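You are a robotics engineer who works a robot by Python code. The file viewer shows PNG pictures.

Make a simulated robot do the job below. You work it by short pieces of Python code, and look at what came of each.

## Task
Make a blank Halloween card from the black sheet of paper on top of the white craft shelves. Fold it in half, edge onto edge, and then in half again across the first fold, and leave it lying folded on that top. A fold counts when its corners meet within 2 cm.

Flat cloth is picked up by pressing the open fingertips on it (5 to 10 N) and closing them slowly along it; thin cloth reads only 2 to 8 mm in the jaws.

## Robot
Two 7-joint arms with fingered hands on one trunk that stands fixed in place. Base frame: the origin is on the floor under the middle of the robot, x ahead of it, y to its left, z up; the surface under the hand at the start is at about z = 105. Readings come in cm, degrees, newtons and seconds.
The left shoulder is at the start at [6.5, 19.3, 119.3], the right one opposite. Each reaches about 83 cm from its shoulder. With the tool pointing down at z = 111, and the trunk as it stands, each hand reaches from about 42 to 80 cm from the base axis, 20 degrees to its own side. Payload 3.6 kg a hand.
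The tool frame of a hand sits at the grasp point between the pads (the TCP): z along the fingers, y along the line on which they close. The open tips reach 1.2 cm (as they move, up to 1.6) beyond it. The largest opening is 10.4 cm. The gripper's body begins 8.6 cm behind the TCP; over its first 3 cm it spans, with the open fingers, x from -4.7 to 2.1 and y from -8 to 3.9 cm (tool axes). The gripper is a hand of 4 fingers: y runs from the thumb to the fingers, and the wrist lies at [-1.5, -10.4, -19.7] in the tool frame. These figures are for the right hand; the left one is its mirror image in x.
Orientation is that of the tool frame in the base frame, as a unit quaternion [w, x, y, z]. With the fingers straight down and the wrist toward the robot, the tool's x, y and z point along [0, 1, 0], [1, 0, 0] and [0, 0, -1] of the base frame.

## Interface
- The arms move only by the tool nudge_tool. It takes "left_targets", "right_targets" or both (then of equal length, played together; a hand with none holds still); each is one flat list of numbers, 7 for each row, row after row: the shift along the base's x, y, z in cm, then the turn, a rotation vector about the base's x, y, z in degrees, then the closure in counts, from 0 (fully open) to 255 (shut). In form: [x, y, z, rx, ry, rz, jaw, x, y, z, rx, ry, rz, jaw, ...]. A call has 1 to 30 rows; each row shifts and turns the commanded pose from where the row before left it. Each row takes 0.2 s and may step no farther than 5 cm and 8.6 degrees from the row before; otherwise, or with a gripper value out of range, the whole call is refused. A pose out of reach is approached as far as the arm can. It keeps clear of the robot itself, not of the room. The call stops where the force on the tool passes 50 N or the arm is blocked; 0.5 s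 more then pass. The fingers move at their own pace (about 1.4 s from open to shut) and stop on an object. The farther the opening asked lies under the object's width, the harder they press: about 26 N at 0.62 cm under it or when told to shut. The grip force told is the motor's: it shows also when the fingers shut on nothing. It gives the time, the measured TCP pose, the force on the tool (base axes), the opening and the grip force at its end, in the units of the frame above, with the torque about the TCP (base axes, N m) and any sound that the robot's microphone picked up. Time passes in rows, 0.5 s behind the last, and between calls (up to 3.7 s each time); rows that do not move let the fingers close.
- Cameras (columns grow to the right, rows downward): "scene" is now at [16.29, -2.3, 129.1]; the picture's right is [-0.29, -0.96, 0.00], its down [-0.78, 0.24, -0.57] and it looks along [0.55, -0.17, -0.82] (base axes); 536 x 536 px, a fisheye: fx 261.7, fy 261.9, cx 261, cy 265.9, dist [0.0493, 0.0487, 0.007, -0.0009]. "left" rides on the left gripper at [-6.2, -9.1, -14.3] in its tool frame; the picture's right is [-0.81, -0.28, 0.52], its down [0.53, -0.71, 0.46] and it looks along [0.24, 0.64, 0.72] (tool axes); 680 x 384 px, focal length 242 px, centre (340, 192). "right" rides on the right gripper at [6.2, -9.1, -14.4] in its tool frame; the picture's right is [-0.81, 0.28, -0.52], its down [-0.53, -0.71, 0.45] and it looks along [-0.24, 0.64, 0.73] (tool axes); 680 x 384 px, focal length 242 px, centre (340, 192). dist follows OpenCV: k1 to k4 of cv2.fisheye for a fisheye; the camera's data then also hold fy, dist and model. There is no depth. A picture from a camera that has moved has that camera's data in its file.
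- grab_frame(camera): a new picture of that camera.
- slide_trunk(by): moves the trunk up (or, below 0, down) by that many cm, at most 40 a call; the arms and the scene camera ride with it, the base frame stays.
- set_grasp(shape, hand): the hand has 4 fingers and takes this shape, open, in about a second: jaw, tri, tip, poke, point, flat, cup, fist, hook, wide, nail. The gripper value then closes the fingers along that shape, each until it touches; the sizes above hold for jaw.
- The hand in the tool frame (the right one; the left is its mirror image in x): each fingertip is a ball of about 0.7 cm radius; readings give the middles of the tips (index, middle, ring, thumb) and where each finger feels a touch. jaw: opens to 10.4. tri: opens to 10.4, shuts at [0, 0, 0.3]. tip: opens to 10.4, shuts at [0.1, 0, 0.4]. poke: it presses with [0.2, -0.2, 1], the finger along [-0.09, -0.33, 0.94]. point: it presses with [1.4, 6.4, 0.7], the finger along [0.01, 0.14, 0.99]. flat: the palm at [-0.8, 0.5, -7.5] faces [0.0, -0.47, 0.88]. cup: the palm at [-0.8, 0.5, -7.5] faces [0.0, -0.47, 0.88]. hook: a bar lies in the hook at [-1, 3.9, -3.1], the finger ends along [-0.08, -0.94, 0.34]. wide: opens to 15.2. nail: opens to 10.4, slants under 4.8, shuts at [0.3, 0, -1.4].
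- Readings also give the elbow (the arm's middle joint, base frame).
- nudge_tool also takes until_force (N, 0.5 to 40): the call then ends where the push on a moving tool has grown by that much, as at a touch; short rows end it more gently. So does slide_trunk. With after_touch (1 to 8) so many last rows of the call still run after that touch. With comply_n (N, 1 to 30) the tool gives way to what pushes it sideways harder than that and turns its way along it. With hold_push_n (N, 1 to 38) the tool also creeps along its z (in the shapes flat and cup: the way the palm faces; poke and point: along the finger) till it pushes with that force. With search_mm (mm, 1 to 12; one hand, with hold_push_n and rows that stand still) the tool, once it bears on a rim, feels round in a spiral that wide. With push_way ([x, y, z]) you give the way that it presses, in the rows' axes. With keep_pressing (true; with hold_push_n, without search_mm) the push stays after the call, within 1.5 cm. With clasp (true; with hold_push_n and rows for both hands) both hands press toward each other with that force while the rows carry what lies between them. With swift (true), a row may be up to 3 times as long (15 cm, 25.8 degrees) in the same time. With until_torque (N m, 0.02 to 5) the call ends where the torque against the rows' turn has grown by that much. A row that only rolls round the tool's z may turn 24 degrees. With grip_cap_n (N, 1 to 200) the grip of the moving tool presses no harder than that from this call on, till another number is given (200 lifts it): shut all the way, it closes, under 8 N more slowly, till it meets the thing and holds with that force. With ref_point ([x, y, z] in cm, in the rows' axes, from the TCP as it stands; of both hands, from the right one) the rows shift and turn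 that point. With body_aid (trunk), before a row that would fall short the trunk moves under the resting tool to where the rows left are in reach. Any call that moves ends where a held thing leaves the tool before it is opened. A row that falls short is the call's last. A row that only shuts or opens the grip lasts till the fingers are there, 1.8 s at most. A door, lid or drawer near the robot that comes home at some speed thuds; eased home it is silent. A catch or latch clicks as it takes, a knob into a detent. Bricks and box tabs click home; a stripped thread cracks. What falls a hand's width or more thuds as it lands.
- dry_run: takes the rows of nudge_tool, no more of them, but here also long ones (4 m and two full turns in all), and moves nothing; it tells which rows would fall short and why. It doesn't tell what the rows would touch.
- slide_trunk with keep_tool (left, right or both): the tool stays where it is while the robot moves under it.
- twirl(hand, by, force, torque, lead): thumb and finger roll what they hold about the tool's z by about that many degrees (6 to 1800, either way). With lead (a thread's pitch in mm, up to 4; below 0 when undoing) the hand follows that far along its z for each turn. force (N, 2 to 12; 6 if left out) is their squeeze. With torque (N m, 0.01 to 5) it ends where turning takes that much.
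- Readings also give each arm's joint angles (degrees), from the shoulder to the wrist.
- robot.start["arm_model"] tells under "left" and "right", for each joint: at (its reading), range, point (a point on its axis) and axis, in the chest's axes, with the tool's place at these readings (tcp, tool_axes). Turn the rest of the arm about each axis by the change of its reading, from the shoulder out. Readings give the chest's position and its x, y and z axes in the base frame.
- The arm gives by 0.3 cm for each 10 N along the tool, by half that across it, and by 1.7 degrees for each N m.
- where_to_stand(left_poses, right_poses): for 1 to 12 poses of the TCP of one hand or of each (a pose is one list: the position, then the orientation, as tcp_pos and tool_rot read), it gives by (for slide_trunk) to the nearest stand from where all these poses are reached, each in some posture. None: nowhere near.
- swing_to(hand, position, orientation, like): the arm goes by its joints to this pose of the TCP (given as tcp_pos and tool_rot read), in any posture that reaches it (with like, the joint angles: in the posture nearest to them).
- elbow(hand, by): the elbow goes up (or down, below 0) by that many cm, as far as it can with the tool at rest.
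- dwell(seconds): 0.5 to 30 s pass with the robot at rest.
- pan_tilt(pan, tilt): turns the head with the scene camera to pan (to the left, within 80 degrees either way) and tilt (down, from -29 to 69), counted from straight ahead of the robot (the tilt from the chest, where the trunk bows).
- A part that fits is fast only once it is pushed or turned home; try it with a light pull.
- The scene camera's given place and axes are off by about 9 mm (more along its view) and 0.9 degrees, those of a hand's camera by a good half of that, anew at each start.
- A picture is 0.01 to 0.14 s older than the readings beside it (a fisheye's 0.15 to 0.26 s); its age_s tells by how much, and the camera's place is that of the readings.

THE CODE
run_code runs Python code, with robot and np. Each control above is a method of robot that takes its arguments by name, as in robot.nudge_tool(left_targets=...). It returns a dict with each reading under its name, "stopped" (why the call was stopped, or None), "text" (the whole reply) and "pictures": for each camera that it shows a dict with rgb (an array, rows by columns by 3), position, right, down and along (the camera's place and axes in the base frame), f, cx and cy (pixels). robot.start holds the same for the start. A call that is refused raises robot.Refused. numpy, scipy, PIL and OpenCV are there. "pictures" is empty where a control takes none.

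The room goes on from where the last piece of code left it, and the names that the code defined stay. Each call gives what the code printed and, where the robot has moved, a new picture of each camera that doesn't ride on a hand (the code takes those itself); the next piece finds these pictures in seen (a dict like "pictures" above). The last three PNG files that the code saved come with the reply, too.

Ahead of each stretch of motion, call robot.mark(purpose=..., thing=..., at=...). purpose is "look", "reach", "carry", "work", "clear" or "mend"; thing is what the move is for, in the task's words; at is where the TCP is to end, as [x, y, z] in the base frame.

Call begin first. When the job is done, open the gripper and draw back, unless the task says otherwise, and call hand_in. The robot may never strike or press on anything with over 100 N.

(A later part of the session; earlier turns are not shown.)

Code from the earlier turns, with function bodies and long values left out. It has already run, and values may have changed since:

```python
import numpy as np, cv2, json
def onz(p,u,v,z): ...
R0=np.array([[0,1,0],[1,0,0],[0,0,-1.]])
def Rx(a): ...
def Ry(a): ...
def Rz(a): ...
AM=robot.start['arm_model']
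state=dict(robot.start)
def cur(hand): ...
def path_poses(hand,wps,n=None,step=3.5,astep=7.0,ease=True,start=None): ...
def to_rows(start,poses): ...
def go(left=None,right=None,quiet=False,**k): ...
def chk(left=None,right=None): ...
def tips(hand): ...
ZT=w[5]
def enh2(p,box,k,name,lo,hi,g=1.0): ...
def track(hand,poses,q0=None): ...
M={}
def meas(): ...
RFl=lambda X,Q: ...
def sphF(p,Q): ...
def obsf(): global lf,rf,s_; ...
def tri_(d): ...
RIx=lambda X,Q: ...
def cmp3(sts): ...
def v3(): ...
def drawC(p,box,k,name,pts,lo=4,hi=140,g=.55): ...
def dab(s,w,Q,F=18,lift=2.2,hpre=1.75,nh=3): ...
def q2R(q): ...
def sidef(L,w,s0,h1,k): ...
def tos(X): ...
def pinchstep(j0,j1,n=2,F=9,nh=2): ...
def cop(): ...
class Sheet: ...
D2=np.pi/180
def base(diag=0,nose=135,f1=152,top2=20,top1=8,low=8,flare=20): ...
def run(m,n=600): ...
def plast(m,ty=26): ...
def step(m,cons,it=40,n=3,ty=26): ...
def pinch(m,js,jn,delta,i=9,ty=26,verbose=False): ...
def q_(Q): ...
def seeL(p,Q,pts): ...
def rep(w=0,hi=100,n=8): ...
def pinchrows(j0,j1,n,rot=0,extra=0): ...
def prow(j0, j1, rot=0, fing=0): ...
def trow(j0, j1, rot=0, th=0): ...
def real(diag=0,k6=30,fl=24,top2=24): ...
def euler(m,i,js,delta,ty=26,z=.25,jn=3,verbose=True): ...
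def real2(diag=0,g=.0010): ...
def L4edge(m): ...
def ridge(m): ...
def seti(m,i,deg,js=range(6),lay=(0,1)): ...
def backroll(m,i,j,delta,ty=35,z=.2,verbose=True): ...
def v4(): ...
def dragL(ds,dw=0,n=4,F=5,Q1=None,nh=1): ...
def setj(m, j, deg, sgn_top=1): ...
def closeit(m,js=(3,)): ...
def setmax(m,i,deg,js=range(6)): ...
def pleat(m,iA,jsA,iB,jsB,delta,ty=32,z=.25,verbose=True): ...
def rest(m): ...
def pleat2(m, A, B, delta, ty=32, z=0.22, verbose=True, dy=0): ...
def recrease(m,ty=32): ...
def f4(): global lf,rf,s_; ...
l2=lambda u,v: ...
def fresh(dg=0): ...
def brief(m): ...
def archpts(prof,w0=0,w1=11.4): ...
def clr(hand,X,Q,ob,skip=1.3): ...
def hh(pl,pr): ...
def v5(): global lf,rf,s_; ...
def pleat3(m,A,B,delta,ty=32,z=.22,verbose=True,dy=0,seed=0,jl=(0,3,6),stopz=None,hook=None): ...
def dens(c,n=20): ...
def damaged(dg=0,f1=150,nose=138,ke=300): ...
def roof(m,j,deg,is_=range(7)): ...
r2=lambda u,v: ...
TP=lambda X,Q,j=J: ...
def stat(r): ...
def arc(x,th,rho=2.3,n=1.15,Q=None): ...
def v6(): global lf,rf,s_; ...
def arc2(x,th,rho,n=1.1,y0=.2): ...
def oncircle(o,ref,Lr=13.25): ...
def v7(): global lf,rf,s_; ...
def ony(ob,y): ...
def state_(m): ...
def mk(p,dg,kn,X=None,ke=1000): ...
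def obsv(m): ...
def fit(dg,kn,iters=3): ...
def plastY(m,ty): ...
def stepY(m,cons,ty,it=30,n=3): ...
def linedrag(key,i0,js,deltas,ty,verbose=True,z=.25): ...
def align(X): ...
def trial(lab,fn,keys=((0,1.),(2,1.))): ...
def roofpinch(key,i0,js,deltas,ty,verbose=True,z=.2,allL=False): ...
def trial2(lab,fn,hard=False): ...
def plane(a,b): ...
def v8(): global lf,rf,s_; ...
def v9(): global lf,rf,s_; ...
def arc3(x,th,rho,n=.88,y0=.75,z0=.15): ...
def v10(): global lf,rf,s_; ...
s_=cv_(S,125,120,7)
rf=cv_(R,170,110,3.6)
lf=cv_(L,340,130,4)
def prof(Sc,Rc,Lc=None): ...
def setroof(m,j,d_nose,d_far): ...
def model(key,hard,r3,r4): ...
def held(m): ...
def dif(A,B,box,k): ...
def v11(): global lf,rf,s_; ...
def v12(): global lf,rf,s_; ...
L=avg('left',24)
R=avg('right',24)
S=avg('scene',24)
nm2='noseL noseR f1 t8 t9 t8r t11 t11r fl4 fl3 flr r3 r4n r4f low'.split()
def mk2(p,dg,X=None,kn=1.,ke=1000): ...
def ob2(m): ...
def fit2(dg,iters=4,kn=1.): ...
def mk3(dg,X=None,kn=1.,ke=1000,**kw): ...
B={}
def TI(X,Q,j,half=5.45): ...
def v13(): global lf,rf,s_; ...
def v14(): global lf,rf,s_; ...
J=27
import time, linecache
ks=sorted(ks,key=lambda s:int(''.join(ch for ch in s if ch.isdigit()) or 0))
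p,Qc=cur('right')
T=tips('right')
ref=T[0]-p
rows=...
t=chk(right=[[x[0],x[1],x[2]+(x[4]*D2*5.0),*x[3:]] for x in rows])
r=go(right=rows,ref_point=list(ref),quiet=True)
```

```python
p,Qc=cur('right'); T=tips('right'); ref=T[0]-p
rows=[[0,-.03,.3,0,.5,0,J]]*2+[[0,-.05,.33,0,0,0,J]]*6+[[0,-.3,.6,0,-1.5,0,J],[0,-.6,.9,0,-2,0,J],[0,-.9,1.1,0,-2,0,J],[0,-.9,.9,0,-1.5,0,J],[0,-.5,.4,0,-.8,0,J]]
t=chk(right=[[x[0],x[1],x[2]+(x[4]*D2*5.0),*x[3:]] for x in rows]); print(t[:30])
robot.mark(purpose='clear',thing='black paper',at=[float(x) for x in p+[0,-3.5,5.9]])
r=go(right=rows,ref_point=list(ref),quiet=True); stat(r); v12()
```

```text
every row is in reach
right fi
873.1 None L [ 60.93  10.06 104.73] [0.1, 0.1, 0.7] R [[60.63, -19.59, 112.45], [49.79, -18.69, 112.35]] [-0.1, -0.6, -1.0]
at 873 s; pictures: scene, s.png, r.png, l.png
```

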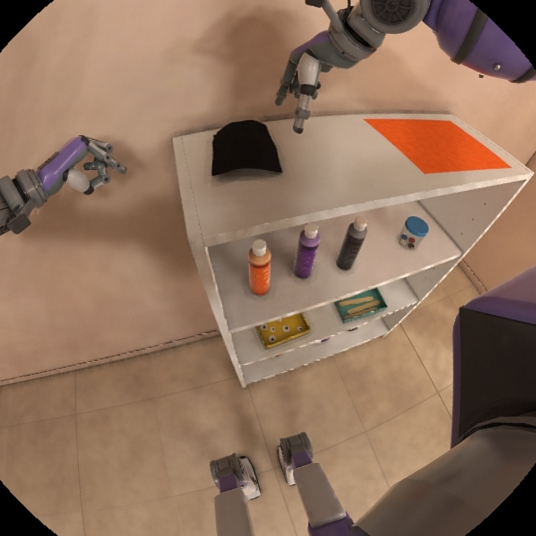

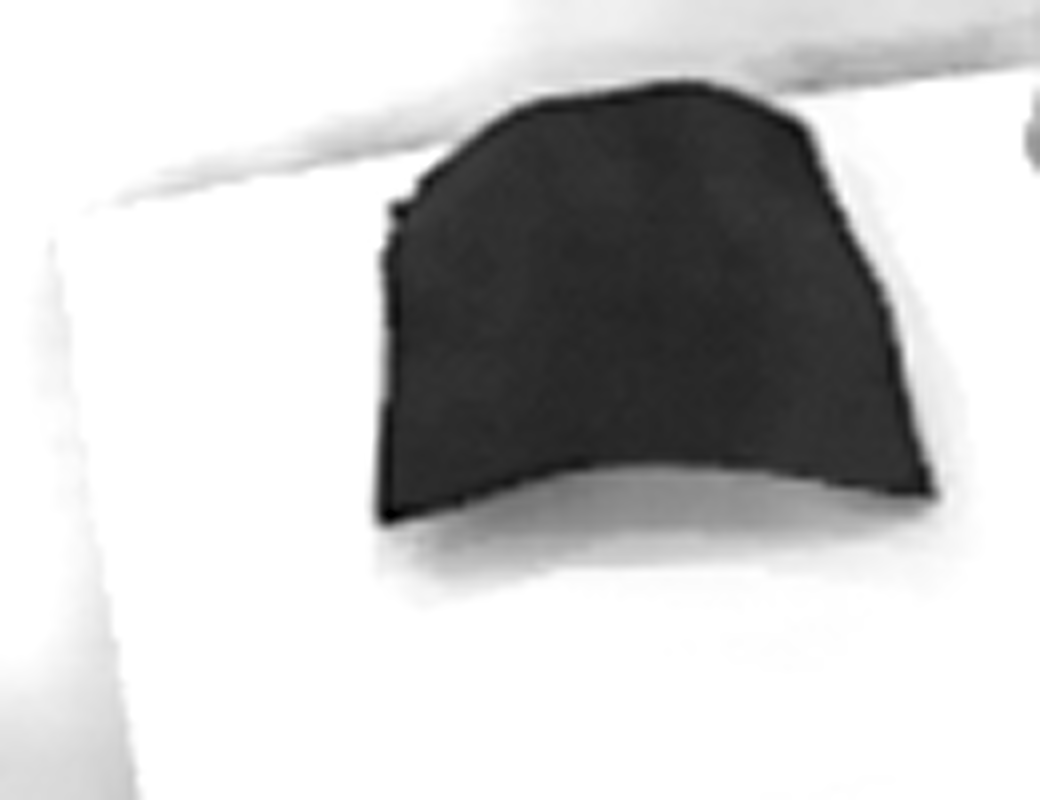

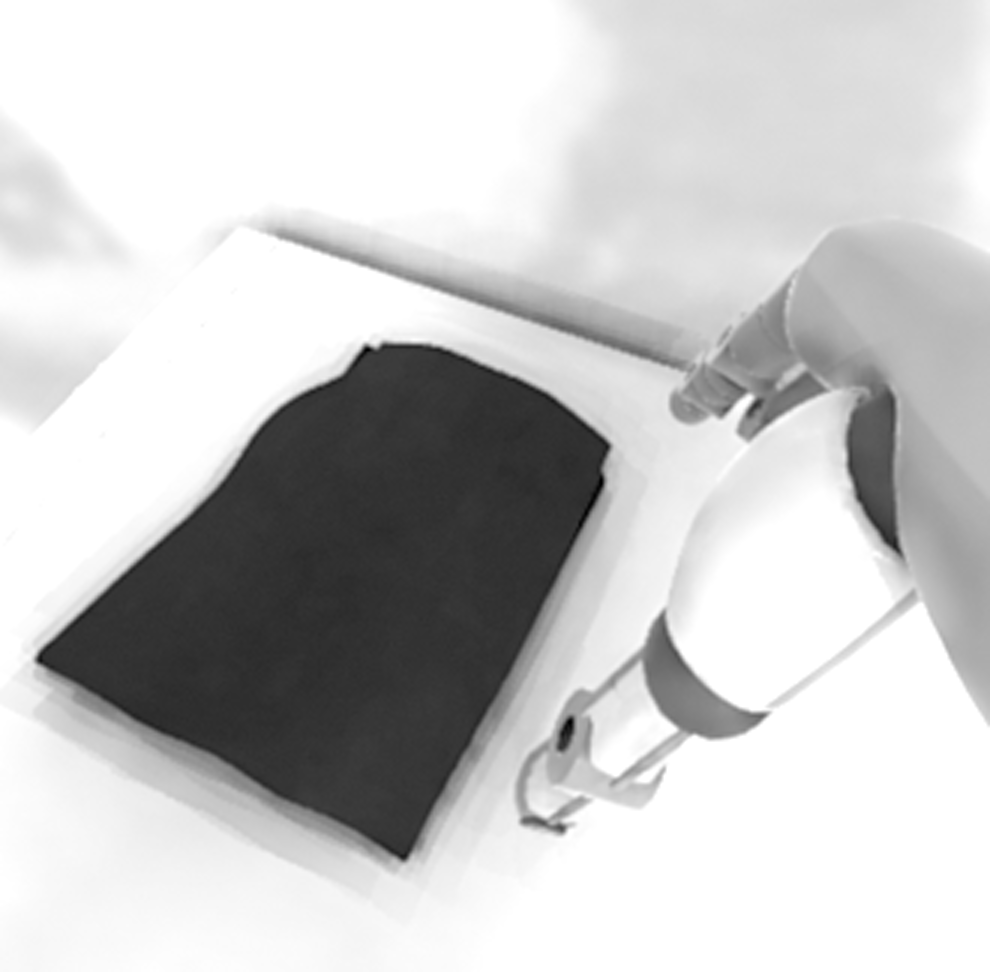

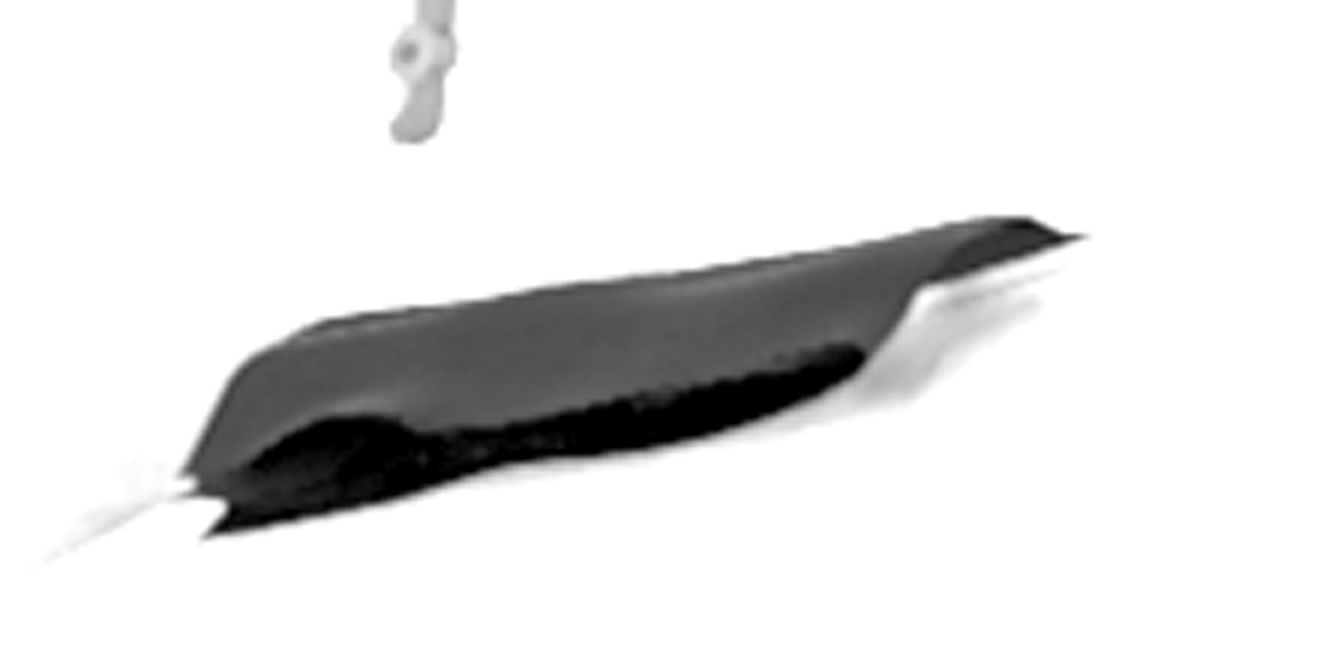

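```python
tri_({'c4':(s_(420,183),rf(383,344),lf(178,476)),'c1':(s_(392,205),rf(365,346),lf(203,540)),'nl':(s_(380,523),rf(36,659),lf(865,355)),'nr':(s_(938,497),rf(405,859),lf(1090,237)),'rT':(s_(808,122),rf(611,446))})
for h in (0,.2,.4,.7,1): 
    X=onz(*rf(606,481),ZT+h); print(h,(X-[0,0,ZT]).round(2),np.linalg.norm(X-M['nr']).round(2),np.linalg.norm(X-M['rT']).round(2))
for k in M:
    if k in('c4','c1','nl','nr','rT'): print(k,(M[k]-[0,0,ZT]).round(2))
print(np.linalg.norm(M['c4']-M['c1']),np.linalg.norm(M['rT']-M['nr']),np.linalg.norm(M['c4']-M['nl']),np.linalg.norm(M['c1']-M['nl']))
enh2(R,(280,170,350,250),12,'r2.png',3,70,.6); enh2(R,(225,160,275,205),16,'r3.png',3,90,.6); enh2(L,(400,130,470,190),14,'l2.png',2,80,.6)
```

```text
c4 [ 63.97  -8.66 106.33] [-2.21  3.2   1.56] [0.06, 0.05, 0.11]
c1 [ 63.96  -7.96 105.44] [-2.15  2.5   0.66] [0.37, 0.26, 0.61]
nl [ 50.72  -5.28 105.74] [11.23  0.68  0.97] [0.05, 0.04, 0.02]
nr [ 48.8  -16.04 105.13] [12.45 11.55  0.36] [0.02, 0.13, 0.12]
rT [ 62.08 -17.93 107.12] [-0.92 12.57  2.34] [0.15, 0.15]
0 [ 62.04 -18.34   0.  ] 13.44 2.38
0.2 [ 61.9  -18.33   0.2 ] 13.3 2.19
0.4 [ 61.77 -18.32   0.4 ] 13.17 2.01
0.7 [ 61.57 -18.31   0.7 ] 12.97 1.76
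1 [ 61.37 -18.3    1.  ] 12.78 1.56
c4 [63.97 -8.66  1.56]
c1 [63.96 -7.96  0.66]
nl [50.72 -5.28  0.97]
nr [ 48.8  -16.04   0.36]
rT [ 62.08 -17.93   2.34]
1.138193106166295 13.55491242357436 13.688495411693063 13.50926936824012
at 873 s; pictures: r2.png, r3.png, l2.png
```

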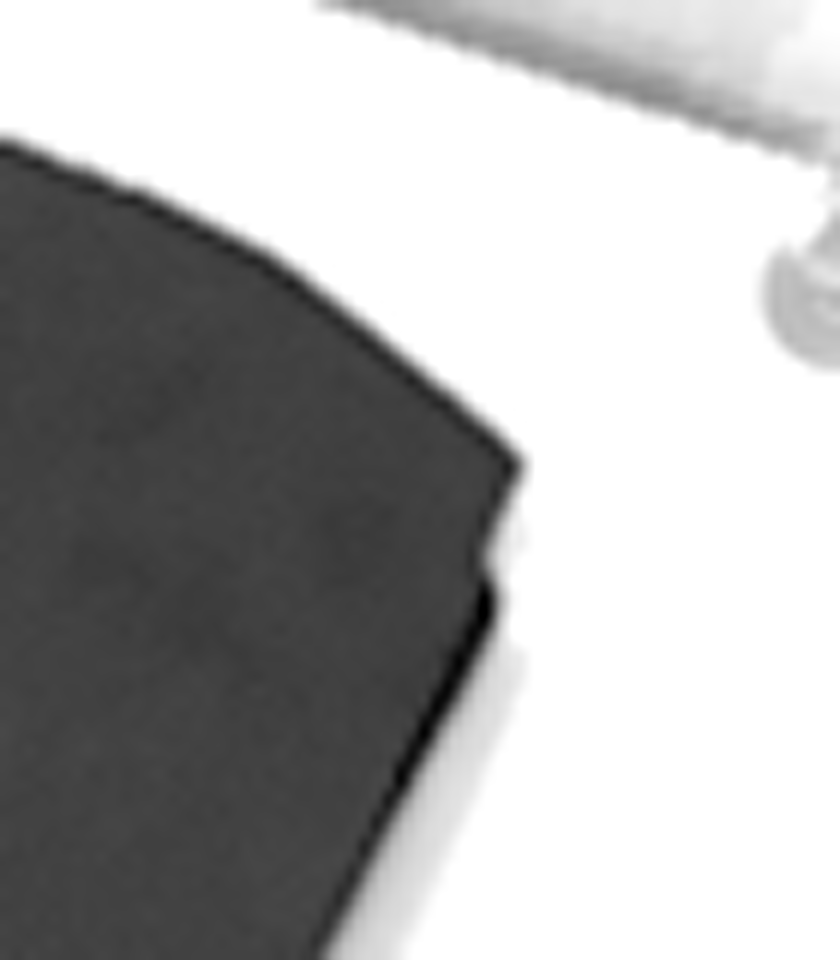

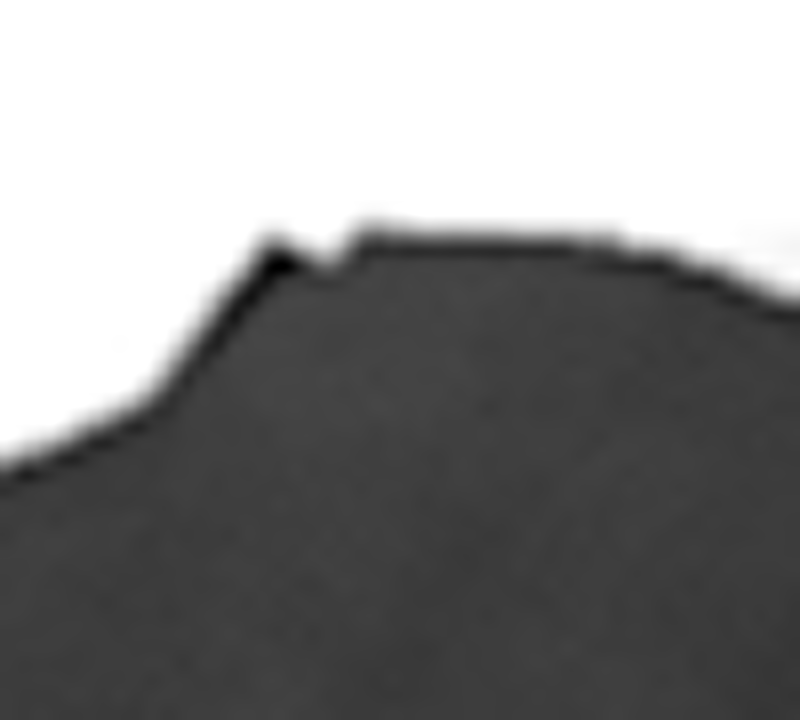

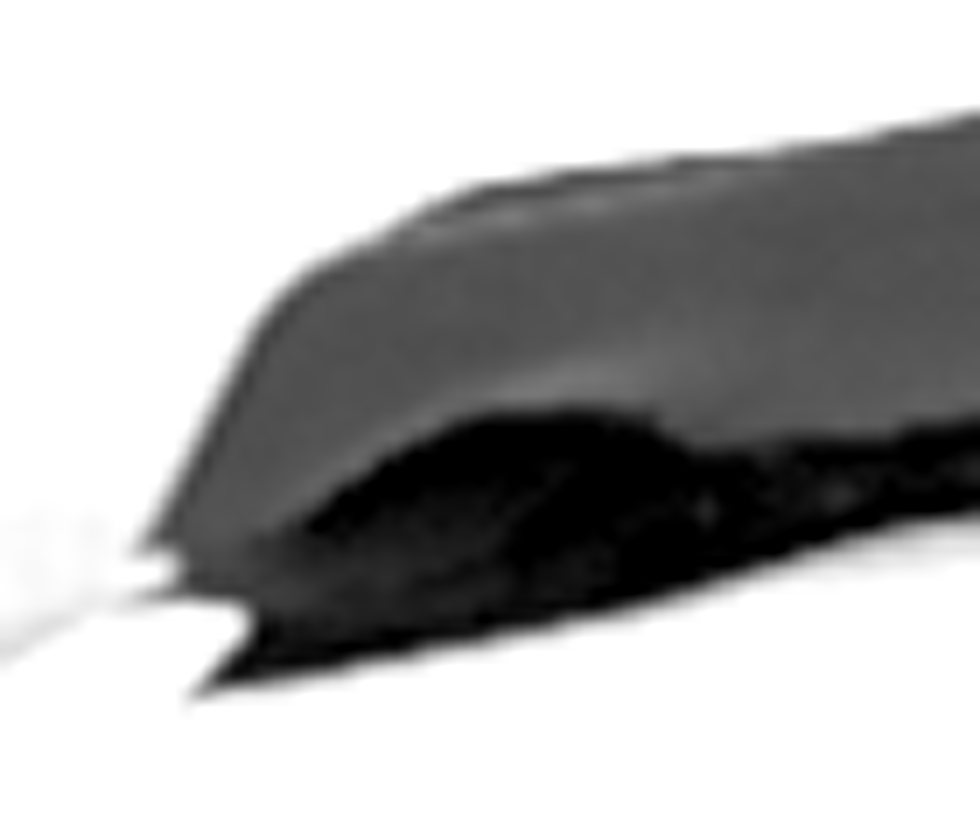

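```python
tri_({'c3':(s_(392,205),rf(365,346),lf(175,497))})
for h in (0.1,.2,.3,.5): X=onz(*lf(203,540),ZT+h); print('c1',h,(X-[0,0,ZT]).round(2),np.linalg.norm(X-M['nl']).round(2),np.linalg.norm(X-M['c4']).round(2))
print('far edge top')
prof([(420,183),(470,140),(530,105),(600,94),(680,82),(745,94),(808,122)],[(383,344),(420,345),(450,351),(490,368),(520,380),(550,395),(580,420),(611,446)])
print('nose')
prof([(380,523),(450,505),(520,482),(580,468),(660,462),(740,467),(830,482),(938,497)],[(36,659),(90,689),(150,727),(215,755),(290,803),(345,826),(405,859)])
enh2(S,(200,112,292,186),12,'s2.png',3,50,.8); enh2(R,(125,165,335,355),5,'r2.png',8,45,.9); enh2(L,(400,115,570,190),8,'l2.png',2,40,.8)
```

```text
c3 [ 63.84  -7.96 105.98] [-2.04  2.51  1.21] [0.08, 0.04, 0.09]
c1 0.1 [63.85 -8.41  0.1 ] 13.52 1.49
c1 0.2 [63.5  -7.83  0.2 ] 13.05 1.66
c1 0.3 [63.15 -7.26  0.3 ] 12.6 2.06
c1 0.5 [62.45 -6.11  0.5 ] 11.77 3.15
far edge top
(420, 183) [383. 344.] [63.92 -8.67  1.53] [0.0, 0.0]
(470, 140) [408. 345.] [63.33 -9.89  2.68] [0.0, 0.0]
(530, 105) [442. 349.] [ 62.94 -11.3    3.48] [0.0, 0.0]
(600, 94) [485. 366.] [ 62.75 -12.93   3.57] [0.0, 0.0]
(680, 82) [532. 386.] [ 62.4  -14.76   3.74] [0.0, 0.0]
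(745, 94) [570. 412.] [ 62.18 -16.27   3.3 ] [0.02, 0.02]
(808, 122) [605. 441.] [ 62.07 -17.78   2.42] [0.01, 0.01]
nose
(380, 523) [ 40. 661.] [50.71 -5.32  0.95] [0.0, 0.0]
(450, 505) [ 79. 683.] [50.4  -6.67  1.23] [0.0, 0.0]
(520, 482) [118. 707.] [50.05 -8.02  1.64] [0.01, 0.01]
(580, 468) [150. 727.] [49.76 -9.11  1.91] [0.02, 0.02]
(660, 462) [211. 753.] [ 49.6  -10.67   1.78] [0.02, 0.02]
(740, 467) [260. 784.] [ 49.25 -12.1    1.6 ] [0.02, 0.02]
(830, 482) [327. 818.] [ 49.   -13.86   1.04] [0.0, 0.0]
(938, 497) [401. 857.] [ 48.67 -15.96   0.49] [0.03, 0.03]
at 873 s; pictures: s2.png, r2.png, l2.png
```

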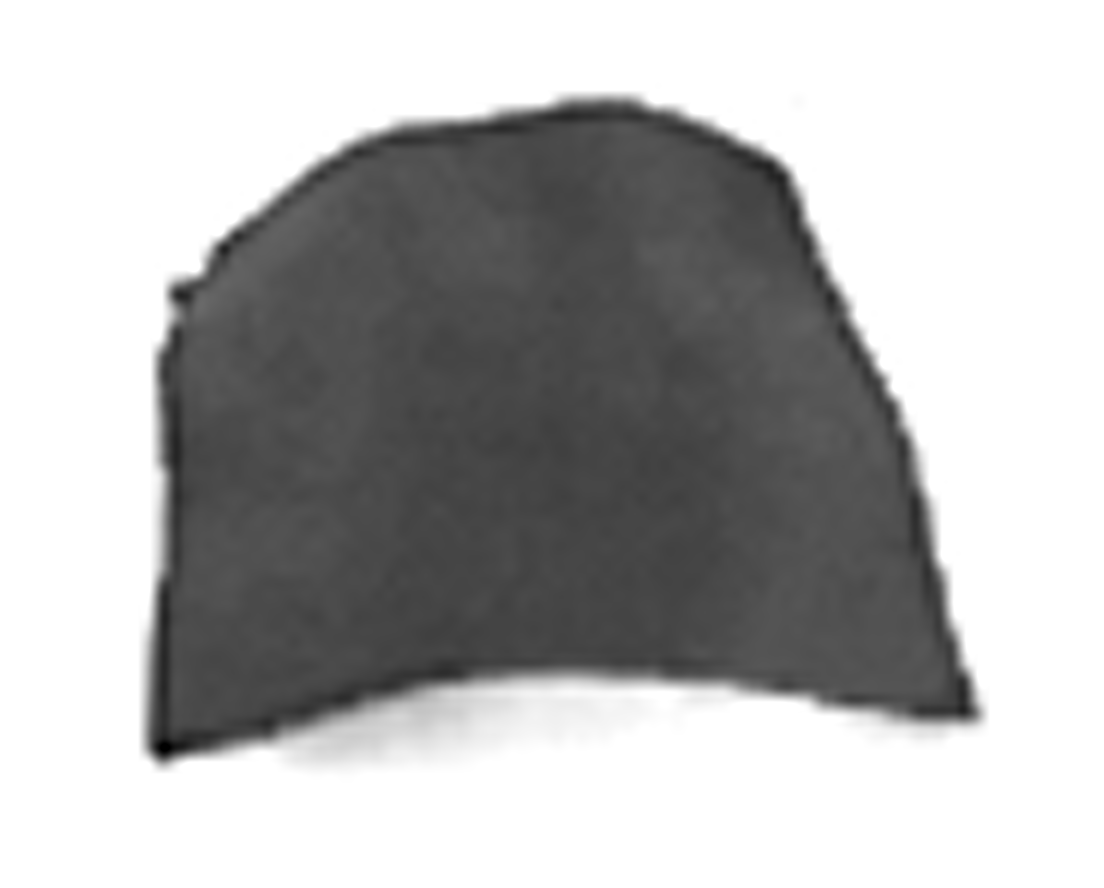

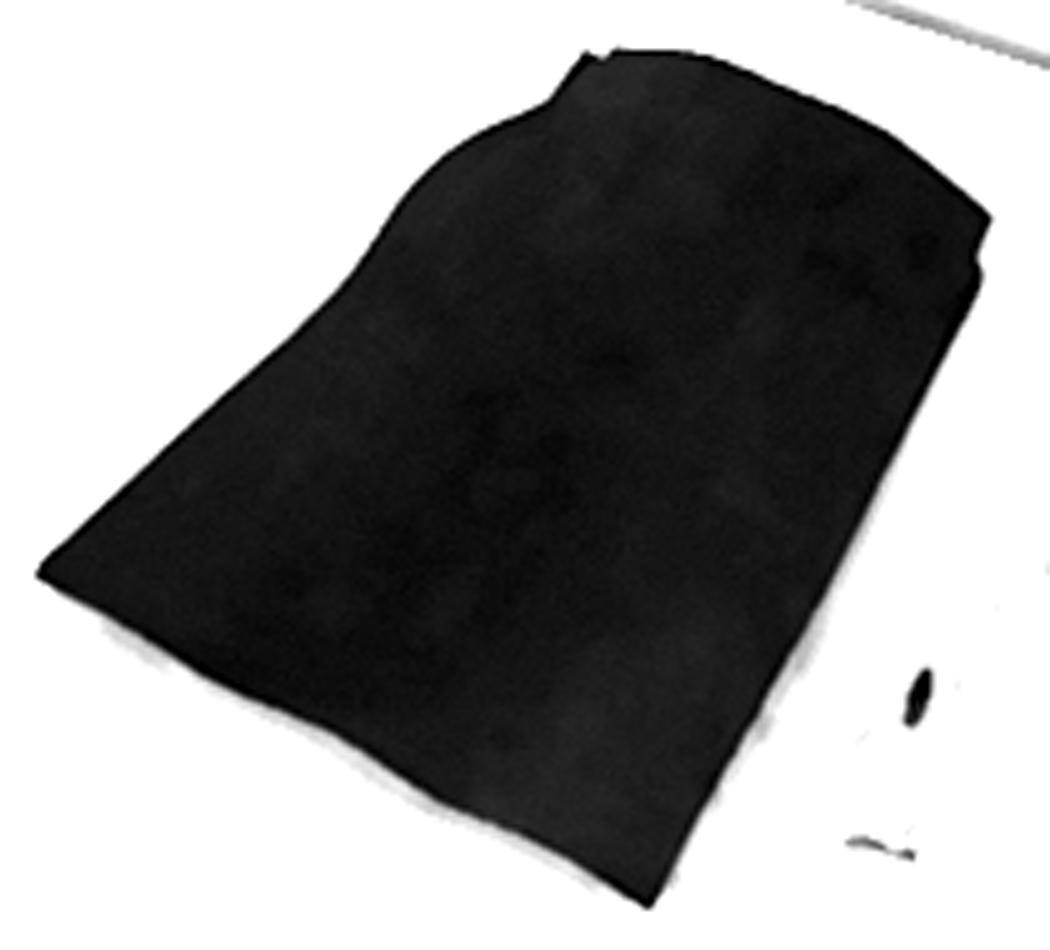

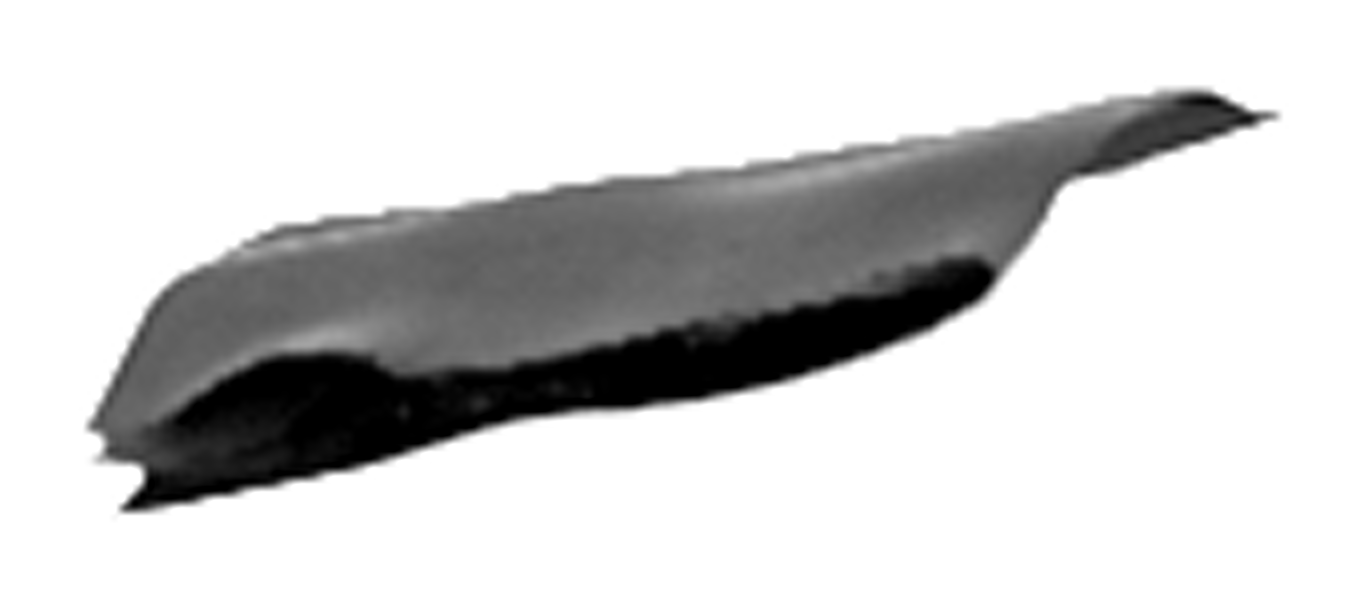

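```python
ks=sorted([k for k in linecache.cache if k.startswith('code')],key=lambda s:int(''.join(ch for ch in s if ch.isdigit()) or 0))
nm4=['noseL','noseR','f1','t8','t9','t8r','t11','t11r','fl4','flr','low','r1f','r2n','r2f','r3','r4n','r4f','r5f']
p4=np.array([150,130,145,12,15,5,-5,5,-5,-5,10,10,35,35,5,28,28,5.]); sg4=np.array([12,12,10,10,10,8,10,10,12,12,8,10,10,10,8,8,8,10.])
def mk4(p,dg,X,ke=150,**kw):
    P=dict(zip(nm4,p)); P.update(kw)
    m=mk3(dg,X,ke=ke,fl3=P['fl4'],**{k:P[k] for k in P if k in nm2})
    setroof(m,1,P.get('r1n',5),P['r1f']); setroof(m,2,P['r2n'],P['r2f']); setroof(m,5,P.get('r5n',0),P['r5f']); return m
def ob4(m):
    z=lambda i,j:m.X[m.id(i,j),2]
    return np.array([z(7,j) for j in range(7)]+[z(14,j) for j in range(7)]+[z(14,12),z(0,0),z(0,6),z(3,6)])
y4=np.array([.95,1.35,1.9,1.72,1.42,.9,.4, 1.55,2.75,3.5,3.6,3.72,3.25,2.35, 1.2,.15,.25,.25])-np.array([.2]*7+[.25]*7+[.2,.1,.15,.15])
t0=time.time(); F4={}
for dg in (0,2):
    m=mk4(p4,dg,B[dg,'e'][1]); m.solve(500); F4[dg]=(p4.copy(),align(m.X)); print(dg,np.sqrt(np.mean((ob4(m)-y4)**2)).round(2),time.time()-t0); state_(m)
```

```text
0 0.62 3.342427968978882
 L4 left [0.7, 0.9, 0.7, 0.5, 0.4, 0.4, 0.4, 0.4] 
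 L3 left [0.7, 0.8, 0.6, 0.4, 0.3, 0.2, 0.2, 0.2] 
 ridge   [0.3, 0.6, 0.7, 0.8, 0.9, 1.0, 1.0, 1.2] 
 far L4  [0.4, 1.6, 2.6, 2.7, 2.9, 2.2, 1.2] far L3 [0.2, 1.4, 2.4, 2.3, 2.3, 1.5, 1.2] 
 nose    [0.7, 1.6, 2.4, 2.2, 2.0, 1.1, 0.3] far L1 [-0.0, 1.2, 2.2, 2.0, 1.7, 0.8, 0.1]
  d14 0.59 (plan 0.4) d12 0.25 d34 0.34 d23 0.05 dr 1.09 max 2.9 L4 [140, 10, 10, 0, -2, 0, -5]
2 0.74 6.666766881942749
 L4 left [0.5, 0.7, 0.7, 0.5, 0.4, 0.4, 0.3, 0.4] 
 L3 left [0.5, 0.6, 0.5, 0.3, 0.2, 0.2, 0.2, 0.2] 
 ridge   [0.4, 0.7, 0.7, 0.8, 0.9, 0.9, 1.0, 1.1] 
 far L4  [0.4, 1.6, 2.6, 2.7, 2.8, 2.0, 1.1] far L3 [0.2, 1.4, 2.5, 2.4, 2.3, 1.5, 1.1] 
 nose    [0.5, 1.6, 2.6, 2.6, 2.4, 1.4, 0.4] far L1 [-0.0, 1.3, 2.3, 2.1, 1.8, 0.9, 0.2]
  d14 0.43 (plan 0.2) d12 0.23 d34 0.26 d23 0.09 dr 0.88 max 2.8 L4 [140, 10, 10, 0, -2, 0, -5]
at 873 s; pictures: none, as the robot has not moved
```

```python
def fit4(dg,p,X,ke,iters=3):
    for it in range(iters):
        m=mk4(p,dg,X,ke); m.solve(400); X=align(m.X); o=ob4(m); Jm=[]
        for k in range(len(p)):
            q=p.copy(); q[k]+=3; m2=mk4(q,dg,X,ke); m2.solve(25); Jm.append((ob4(m2)-o)/3)
        Jm=np.array(Jm).T; A=np.r_[Jm/.12,np.diag(1/sg4)]; b=np.r_[(y4-o)/.12,(p4-p)/sg4]
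        p=p+.85*np.linalg.lstsq(A,b,rcond=None)[0]
    m=mk4(p,dg,X,ke); m.solve(400); return p,m
t0=time.time()
for dg in (0,2):
    p,m=fit4(dg,*F4[dg],150,3); F4[dg]=(p,align(m.X)); print(dg,'rms',np.sqrt(np.mean((ob4(m)-y4)**2)).round(2),dict(zip(nm4,p.round())),time.time()-t0); state_(m)
```

```text
0 rms 0.45 {'noseL': 133.0, 'noseR': 128.0, 'f1': 136.0, 't8': 9.0, 't9': 17.0, 't8r': 7.0, 't11': -5.0, 't11r': 1.0, 'fl4': -25.0, 'flr': -13.0, 'low': 0.0, 'r1f': 18.0, 'r2n': 24.0, 'r2f': 40.0, 'r3': 2.0, 'r4n': 24.0, 'r4f': 23.0, 'r5f': 1.0} 19.766881704330444
 L4 left [1.5, 2.0, 2.1, 1.9, 1.8, 1.9, 1.9, 2.3] 
 L3 left [1.5, 2.0, 1.9, 1.3, 0.9, 0.7, 0.5, 0.6] 
 ridge   [0.1, 0.9, 1.2, 1.5, 1.7, 1.9, 2.2, 2.4] 
 far L4  [2.3, 3.2, 3.9, 3.9, 3.9, 3.3, 2.4] far L3 [0.6, 1.5, 2.1, 2.1, 2.2, 2.1, 2.4] 
 nose    [1.5, 1.5, 1.5, 1.2, 1.0, 0.5, 0.1] far L1 [-0.0, 0.7, 1.2, 0.7, 0.6, 0.2, 0.3]
  d14 2.43 (plan 0.9) d12 0.64 d34 1.68 d23 0.37 dr 2.22 max 3.9 L4 [130, 8, 11, 0, -3, 0, -21]
2 rms 0.68 {'noseL': 194.0, 'noseR': 107.0, 'f1': 154.0, 't8': 21.0, 't9': -3.0, 't8r': 5.0, 't11': -34.0, 't11r': 1.0, 'fl4': -20.0, 'flr': -22.0, 'low': -5.0, 'r1f': 4.0, 'r2n': 19.0, 'r2f': 31.0, 'r3': 12.0, 'r4n': 33.0, 'r4f': 39.0, 'r5f': 30.0} 39.498716831207275
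 L4 left [0.0, 0.3, 0.3, 0.3, 0.2, 0.3, 0.2, 0.4] 
 L3 left [0.0, 0.2, 0.1, 0.1, 0.1, 0.1, 0.1, 0.3] 
 ridge   [0.2, 0.6, 0.7, 0.8, 0.9, 1.0, 1.0, 1.3] 
 far L4  [0.4, 1.6, 2.8, 3.2, 3.4, 2.6, 1.3] far L3 [0.3, 1.5, 2.7, 3.2, 3.3, 2.5, 1.3] 
 nose    [0.0, 1.2, 2.2, 2.6, 2.6, 1.5, 0.2] far L1 [0.0, 1.3, 2.6, 3.0, 3.1, 2.1, 0.7]
  d14 0.37 (plan 0.0) d12 0.15 d34 0.13 d23 0.22 dr 0.61 max 3.4 L4 [150, 16, -2, 0, -22, 0, -20]
at 873 s; pictures: none, as the robot has not moved
```

```python
t0=time.time(); BS={}
for dg,kw0 in ((0,dict(noseL=140,noseR=128,f1=143,fl4=-10,flr=-5,r1f=15,r2n=27,r2f=38,r3=2,r4n=22,r4f=24,r5f=5,low=5)),(2,dict(noseL=138,noseR=125,f1=143,fl4=-10,flr=-5,r1f=15,r2n=25,r2f=38,r3=2,r4n=20,r4f=24,r5f=5,low=5))):
    m=mk4(p4,dg,F4[dg][1],**kw0); m.solve(700); X0=align(m.X); BS[dg]=(kw0,X0); print(dg,'rms',np.sqrt(np.mean((ob4(m)-y4)**2)).round(2)); state_(m)
    for lab,kw in (('j4 33',dict(r4n=33,r4f=33)),('j4 42',dict(r4n=42,r4f=42)),('j4 42, j2 22',dict(r4n=42,r4f=42,r2n=22,r2f=26)),('j5 30, j4 12',dict(r5n=30,r5f=30,r4n=12,r4f=12)),('j5 42, j4 15',dict(r5n=42,r5f=42,r4n=15,r4f=15)),('j5 42 nose only',dict(r5n=42,r5f=5,r4n=15)),('j5 42 far only',dict(r5n=0,r5f=42,r4f=15))):
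        k=dict(kw0); k.update(kw); m=mk4(p4,dg,X0,**k); m.solve(500); print('   ',lab,brief(m).split(' L4')[0])
print(time.time()-t0)
```

```text
0 rms 3.2
 L4 left [1.2, 2.1, 2.8, 3.4, 4.1, 4.9, 5.7, 6.7] 
 L3 left [1.2, 2.0, 2.5, 2.6, 3.1, 3.6, 4.1, 4.7] 
 ridge   [0.0, 1.2, 2.2, 3.1, 4.1, 5.0, 6.0, 6.9] 
 far L4  [6.7, 7.5, 8.2, 8.1, 8.2, 7.7, 6.9] far L3 [4.7, 5.6, 6.3, 6.4, 6.7, 6.7, 6.9] 
 nose    [1.2, 1.1, 1.1, 0.8, 0.6, 0.3, 0.0] far L1 [-0.0, 0.8, 1.5, 1.3, 1.4, 1.2, 1.2]
  d14 6.85 (plan 1.5) d12 1.29 d34 2.05 d23 3.60 dr 6.07 max 8.2 L4 [134, 10, 10, 0, -2, 0, -8]
    j4 33 d14 6.15 (plan 1.4) d12 1.30 d34 1.98 d23 2.95 dr 5.32 max 7.8
    j4 42 d14 0.72 (plan 0.1) d12 0.26 d34 0.29 d23 0.25 dr 0.87 max 3.6
    j4 42, j2 22 d14 5.01 (plan 1.4) d12 1.86 d34 1.84 d23 1.33 dr 3.28 max 6.3
    j5 30, j4 12 d14 6.47 (plan 1.7) d12 1.57 d34 1.96 d23 3.02 dr 5.20 max 7.5
    j5 42, j4 15 d14 4.05 (plan 0.9) d12 2.25 d34 1.15 d23 0.71 dr 1.05 max 5.5
    j5 42 nose only d14 5.71 (plan 1.8) d12 1.65 d34 1.99 d23 2.12 dr 4.16 max 6.6
    j5 42 far only d14 6.68 (plan 1.6) d12 1.42 d34 1.86 d23 3.49 dr 5.75 max 8.1
2 rms 0.55
 L4 left [0.8, 1.1, 1.1, 1.0, 0.9, 1.0, 1.0, 1.1] 
 L3 left [0.7, 1.0, 0.9, 0.5, 0.4, 0.3, 0.2, 0.3] 
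 ridge   [1.2, 1.8, 1.9, 2.1, 2.2, 2.3, 2.4, 2.6] 
 far L4  [1.1, 2.4, 3.3, 3.4, 3.6, 3.2, 2.6] far L3 [0.3, 1.5, 2.4, 2.4, 2.6, 2.4, 2.6] 
 nose    [0.8, 1.5, 2.2, 2.1, 2.0, 1.6, 1.2] far L1 [-0.0, 1.2, 2.0, 1.7, 1.6, 1.1, 1.1]
  d14 1.18 (plan 0.4) d12 0.43 d34 0.88 d23 0.14 dr 1.55 max 3.6 L4 [131, 10, 10, 0, -2, 0, -8]
    j4 33 d14 0.83 (plan 0.2) d12 0.21 d34 0.67 d23 0.12 dr 0.89 max 2.9
    j4 42 d14 0.46 (plan 0.2) d12 0.21 d34 0.33 d23 0.13 dr 0.85 max 2.9
    j4 42, j2 22 d14 0.85 (plan 0.2) d12 0.19 d34 0.76 d23 0.17 dr 0.85 max 2.8
    j5 30, j4 12 d14 1.21 (plan 0.2) d12 0.23 d34 0.88 d23 0.22 dr 0.59 max 2.9
    j5 42, j4 15 d14 0.85 (plan 0.1) d12 0.25 d34 0.45 d23 0.24 dr 0.42 max 2.7
    j5 42 nose only d14 0.94 (plan 0.2) d12 0.19 d34 0.71 d23 0.13 dr 0.64 max 2.8
    j5 42 far only d14 2.08 (plan 0.6) d12 0.62 d34 1.72 d23 0.17 dr 2.18 max 4.0
50.582035779953
at 873 s; pictures: none, as the robot has not moved
```

```python
def squeeze_sim(dg,kw0,X0,Y,iL=(6,),iR=(6,),wmin=2.0,verbose=True,steps=(9.5,8.5,7.5,6.5,5.5,4.7,4,3.3,2.6,2.0,1.4)):
    m=mk4(p4,dg,X0,**kw0); m.solve(50)
    free=~(m.line_i(7)|m.line_j(6)); X=m.X
    sgn=np.sign(X[m.id(7,6),1]-X[m.id(7,0),1]); yc=(X[m.id(7,6),1]+X[m.id(7,0),1])/2; t00=m.t0.copy(); out=[]
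    for w in steps:
        if w<wmin: break
        m.cons=[]
        for ii in iL:
            for v in {m.id(ii,0),m.id(ii,12),m.id(14-ii,0),m.id(14-ii,12)}: m.cons.append((v,np.array([0,sgn,0.]),sgn*yc-w/2,30.,True))
            m.cons.append((m.id(ii,0),np.array([0,0,1.]),0.05,3.,False))
        for ii in iR:
            for v in {m.id(ii,6),m.id(14-ii,6)}: m.cons.append((v,np.array([0,-sgn,0.]),-(sgn*yc+w/2),30.,True))
            m.cons.append((m.id(ii,6),np.array([0,0,1.]),0.05,3.,False))
        for rep in range(3):
            m.solve(60); ex=np.where(free,np.sign(m.dth)*np.maximum(np.abs(m.dth)-Y*D2,0),0); m.t0=m.t0+ex
            if np.abs(ex).max()<.01: break
        out.append((w,m.X.copy(),m.t0.copy()))
        if verbose: print('w',w,'L4 dt0 nose',[int(round((m.t0-t00)[m.line_j(j,[7])].mean()/D2)) for j in range(1,6)],'mid',[int(round((m.t0-t00)[m.line_j(j,[10])].mean()/D2)) for j in range(1,6)],'far',[int(round((m.t0-t00)[m.line_j(j,[13])].mean()/D2)) for j in range(1,6)],'dth',[int(round(m.dth[m.line_j(j,[7])].mean()/D2)) for j in range(1,6)],'max z %.1f'%m.X[:,2].max(),'far w %.1f'%np.linalg.norm(m.X[m.id(14,0)]-m.X[m.id(14,6)]))
    return m,out
def release_sim(m,out,k,X0):
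    m.cons=[]; m.t0=out[k][2].copy(); m.X=out[min(k,2)][1].copy(); m.solve(500); return brief(m).split(' L4')[0]
t0=time.time(); SQ={}
for dg,Y in ((2,26),(2,38)):
    kw0,X0=BS[dg]; m,out=squeeze_sim(dg,kw0,X0,Y,wmin=1.4); SQ[dg,Y]=(m,out)
    for k in (6,8,10): print('  release after w',out[k][0],release_sim(m,out,k,X0))
print(time.time()-t0)
```

```text
w 9.5 L4 dt0 nose [0, 0, 0, 0, 0] mid [0, 0, 0, 0, 0] far [0, 0, 0, 0, 0] dth [7, 12, 8, 2, 5] max z 3.1 far w 10.1
w 8.5 L4 dt0 nose [0, 0, 0, 0, 0] mid [0, 0, 0, 0, 0] far [0, 0, 0, 0, 0] dth [9, 18, 15, 9, 9] max z 3.5 far w 9.7
w 7.5 L4 dt0 nose [0, 0, 0, 0, 0] mid [0, 0, 0, 0, 0] far [0, 0, 0, 0, 0] dth [12, 23, 20, 14, 12] max z 3.8 far w 9.4
w 6.5 L4 dt0 nose [0, 3, 0, 0, 0] mid [0, 0, 0, 0, 0] far [0, 0, 0, 0, 0] dth [15, 26, 25, 18, 14] max z 4.0 far w 9.0
w 5.5 L4 dt0 nose [0, 9, 4, 0, 0] mid [0, 0, 0, 0, 0] far [0, 0, 0, 0, 0] dth [16, 26, 26, 21, 14] max z 4.3 far w 8.7
w 4.7 L4 dt0 nose [0, 13, 9, 0, 0] mid [0, 0, 0, 0, 0] far [0, 0, 0, 0, 0] dth [17, 26, 26, 22, 14] max z 4.4 far w 8.4
w 4 L4 dt0 nose [0, 16, 14, 0, 0] mid [0, 0, 0, 0, 0] far [0, 0, 0, 0, 0] dth [17, 26, 26, 22, 14] max z 4.5 far w 8.3
w 3.3 L4 dt0 nose [0, 18, 17, 0, 0] mid [0, 1, 0, 0, 0] far [0, 0, 0, 0, 0] dth [18, 26, 26, 22, 13] max z 4.6 far w 8.2
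w 2.6 L4 dt0 nose [0, 20, 20, 0, 0] mid [0, 3, 0, 0, 0] far [0, 0, 0, 0, 0] dth [19, 26, 26, 22, 12] max z 4.6 far w 8.2
w 2.0 L4 dt0 nose [0, 22, 22, 0, 0] mid [0, 4, 0, 0, 0] far [0, 0, 0, 0, 0] dth [21, 26, 25, 20, 11] max z 4.6 far w 8.2
w 1.4 L4 dt0 nose [0, 23, 23, 0, 0] mid [0, 4, 0, 0, 0] far [0, 0, 0, 0, 0] dth [22, 25, 23, 18, 9] max z 4.6 far w 8.4
  release after w 4 d14 0.51 (plan 0.2) d12 0.27 d34 0.27 d23 0.11 dr 1.05 max 3.2
  release after w 2.6 d14 0.51 (plan 0.2) d12 0.28 d34 0.27 d23 0.11 dr 1.08 max 3.3
  release after w 1.4 d14 0.50 (plan 0.2) d12 0.28 d34 0.26 d23 0.11 dr 1.08 max 3.3
w 9.5 L4 dt0 nose [0, 0, 0, 0, 0] mid [0, 0, 0, 0, 0] far [0, 0, 0, 0, 0] dth [7, 12, 8, 2, 5] max z 3.1 far w 10.1
w 8.5 L4 dt0 nose [0, 0, 0, 0, 0] mid [0, 0, 0, 0, 0] far [0, 0, 0, 0, 0] dth [9, 18, 15, 9, 9] max z 3.5 far w 9.7
w 7.5 L4 dt0 nose [0, 0, 0, 0, 0] mid [0, 0, 0, 0, 0] far [0, 0, 0, 0, 0] dth [12, 23, 20, 14, 12] max z 3.8 far w 9.4
w 6.5 L4 dt0 nose [0, 0, 0, 0, 0] mid [0, 0, 0, 0, 0] far [0, 0, 0, 0, 0] dth [15, 28, 25, 18, 14] max z 4.1 far w 9.0
w 5.5 L4 dt0 nose [0, 0, 0, 0, 0] mid [0, 0, 0, 0, 0] far [0, 0, 0, 0, 0] dth [17, 33, 31, 22, 15] max z 4.3 far w 8.6
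w 4.7 L4 dt0 nose [0, 0, 0, 0, 0] mid [0, 0, 0, 0, 0] far [0, 0, 0, 0, 0] dth [18, 37, 35, 25, 16] max z 4.4 far w 8.3
w 4 L4 dt0 nose [0, 2, 2, 0, 0] mid [0, 0, 0, 0, 0] far [0, 0, 0, 0, 0] dth [19, 38, 38, 27, 16] max z 4.5 far w 8.1
w 3.3 L4 dt0 nose [0, 5, 6, 0, 0] mid [0, 0, 0, 0, 0] far [0, 0, 0, 0, 0] dth [20, 38, 38, 28, 16] max z 4.6 far w 7.9
w 2.6 L4 dt0 nose [0, 8, 10, 0, 0] mid [0, 0, 0, 0, 0] far [0, 0, 0, 0, 0] dth [21, 38, 38, 29, 16] max z 4.6 far w 7.8
w 2.0 L4 dt0 nose [0, 10, 13, 0, 0] mid [0, 0, 0, 0, 0] far [0, 0, 0, 0, 0] dth [23, 38, 38, 29, 16] max z 4.6 far w 7.8
w 1.4 L4 dt0 nose [0, 12, 15, 0, 0] mid [0, 0, 0, 0, 0] far [0, 0, 0, 0, 0] dth [26, 38, 36, 27, 14] max z 4.6 far w 8.0
  release after w 4 d14 0.70 (plan 0.3) d12 0.32 d34 0.41 d23 0.14 dr 1.19 max 3.2
  release after w 2.6 d14 0.56 (plan 0.3) d12 0.30 d34 0.31 d23 0.13 dr 1.10 max 3.1
  release after w 1.4 d14 0.53 (plan 0.2) d12 0.29 d34 0.28 d23 0.12 dr 1.08 max 3.2
40.42216396331787
at 873 s; pictures: none, as the robot has not moved
```

```python
t0=time.time()
for dg,Y,iL,iR in ((2,32,(4,5,6),(6,)),(2,32,(6,),(4,5,6)),(2,32,(3,4,5),(5,)),(2,32,(5,6,7),(7,))):
    kw0,X0=BS[dg]; print(dg,Y,iL,iR)
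    m,out=squeeze_sim(dg,kw0,X0,Y,iL,iR,steps=(9.5,8,6.5,5.2,4,3,2.0),verbose=False); t00=mk4(p4,dg,X0,**kw0).t0
    for k in (4,6):
        w,X,tt=out[k]; print('  w',w,'dt0',[[int(round((tt-t00)[m.line_j(j,[i])].mean()/D2)) for j in range(1,6)] for i in (7,9,11,13)],'zmax %.1f'%X[:,2].max(),'far w %.1f'%np.linalg.norm(X[m.id(14,0)]-X[m.id(14,6)]),'|',release_sim(m,out,k,X0))
print(time.time()-t0)
```

```text
2 32 (4, 5, 6) (6,)
  w 4 dt0 [[0, 9, 8, 0, 0], [0, 0, 0, 0, 0], [0, 0, 0, 0, 0], [0, 0, 0, 0, 0]] zmax 4.5 far w 8.1 | d14 0.51 (plan 0.2) d12 0.27 d34 0.28 d23 0.12 dr 1.03 max 3.3
  w 2.0 dt0 [[0, 16, 23, 0, 0], [0, 6, 5, 0, 0], [0, 0, 0, 0, 0], [0, 0, 0, 0, 0]] zmax 4.7 far w 7.7 | d14 0.48 (plan 0.2) d12 0.27 d34 0.24 d23 0.11 dr 1.03 max 3.4
2 32 (6,) (4, 5, 6)
  w 4 dt0 [[0, 1, 3, 0, 0], [0, 0, 0, 0, 0], [0, 0, 0, 0, 0], [0, 0, 0, 0, 0]] zmax 4.5 far w 8.3 | d14 0.55 (plan 0.2) d12 0.26 d34 0.31 d23 0.13 dr 1.04 max 3.3
  w 2.0 dt0 [[0, 1, 4, 0, 0], [0, 0, 0, 0, 0], [0, 0, 0, 0, 0], [0, 0, 0, 0, 0]] zmax 4.6 far w 8.1 | d14 0.52 (plan 0.2) d12 0.25 d34 0.29 d23 0.12 dr 1.00 max 3.3
2 32 (3, 4, 5) (5,)
  w 4 dt0 [[0, 4, 10, 0, 0], [0, 2, 1, 0, 0], [0, 0, 0, 0, 0], [0, 0, 0, 0, 0]] zmax 4.6 far w 7.3 | d14 0.50 (plan 0.2) d12 0.26 d34 0.27 d23 0.11 dr 1.02 max 3.4
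  w 2.0 dt0 [[0, 9, 28, 1, 0], [0, 10, 14, 0, 0], [0, 0, 0, 0, 0], [0, 0, 0, 0, 0]] zmax 4.9 far w 6.7 | d14 0.49 (plan 0.1) d12 0.28 d34 0.24 d23 0.10 dr 1.03 max 3.6
2 32 (5, 6, 7) (7,)
  w 4 dt0 [[0, 11, 2, 0, 0], [0, 0, 0, 0, 0], [0, 0, 0, 0, 0], [0, 0, 0, 0, 0]] zmax 4.4 far w 8.7 | d14 0.55 (plan 0.3) d12 0.29 d34 0.31 d23 0.13 dr 1.08 max 3.3
  w 2.0 dt0 [[0, 19, 16, 0, 0], [0, 0, 0, 0, 0], [0, 0, 0, 0, 0], [0, 0, 0, 0, 0]] zmax 4.6 far w 8.4 | d14 0.50 (plan 0.2) d12 0.28 d34 0.26 d23 0.12 dr 1.05 max 3.3
58.15973997116089
at 873 s; pictures: none, as the robot has not moved
```

```python
nl_,nr_=M['nl'].copy(),M['nr'].copy()
ev=np.array([np.cos(np.radians(-10.6)),np.sin(np.radians(-10.6)),0]); nv=np.array([-ev[1],ev[0],0])
mid=(nl_+nr_)/2; mid[2]=ZT
def Qsq(lean=3,roll=0,yaw=79.4): return Rz(yaw)@Ry(-roll)@Rx(-lean)@R0
Qs=Qsq(); print(Qs.round(2))
Ps=mid+ev*2.2
print(Ps, (Qs@np.array([-1.5,-10.4,-19.7])).round(1))
for lean in (3,12,22):
    Q=Qsq(lean)
    wr=[(np.array([53.8,-16.0,113.2]),Rz(35)@Rx(8)@R0,0),(Ps+[0,0,6.8],Q,0),(Ps+[0,0,3.2],Q,0),(Ps+[0,0,1.1],Q,0)]
    sr,pr=path_poses('right',wr,step=2.2,astep=7.2); rr=to_rows(sr,pr)
    print(lean,len(rr),chk(right=rr)); print(track('right',pr)[-1])
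print(state['right_joint angles'],AM['right']['range'])
```

```text
[[-0.98  0.18  0.05]
 [ 0.18  0.98 -0.01]
 [-0.05  0.   -1.  ]]
[ 51.92 -11.06 104.77] [ -1.5 -10.3  19.8]
3 19 every row is in reach
right fingertips at the last pose, as now bent (base frame): [[52.9, -5.9, 105.3], [52.5, -11.8, 110.4], [53.9, -12.4, 111.3], [50.9, -16.7, 105.4]]
Traceback (most recent call last):
  File "code658", line 12, in <module>
    print(lean,len(rr),chk(right=rr)); print(track('right',pr)[-1])
                                             ~~~~~^^^^^^^^^^^^
  File "code240", line 4, in track
    for p,Q in poses:
        ^^^
ValueError: too many values to unpack (expected 2)
at 873 s; pictures: scene
```

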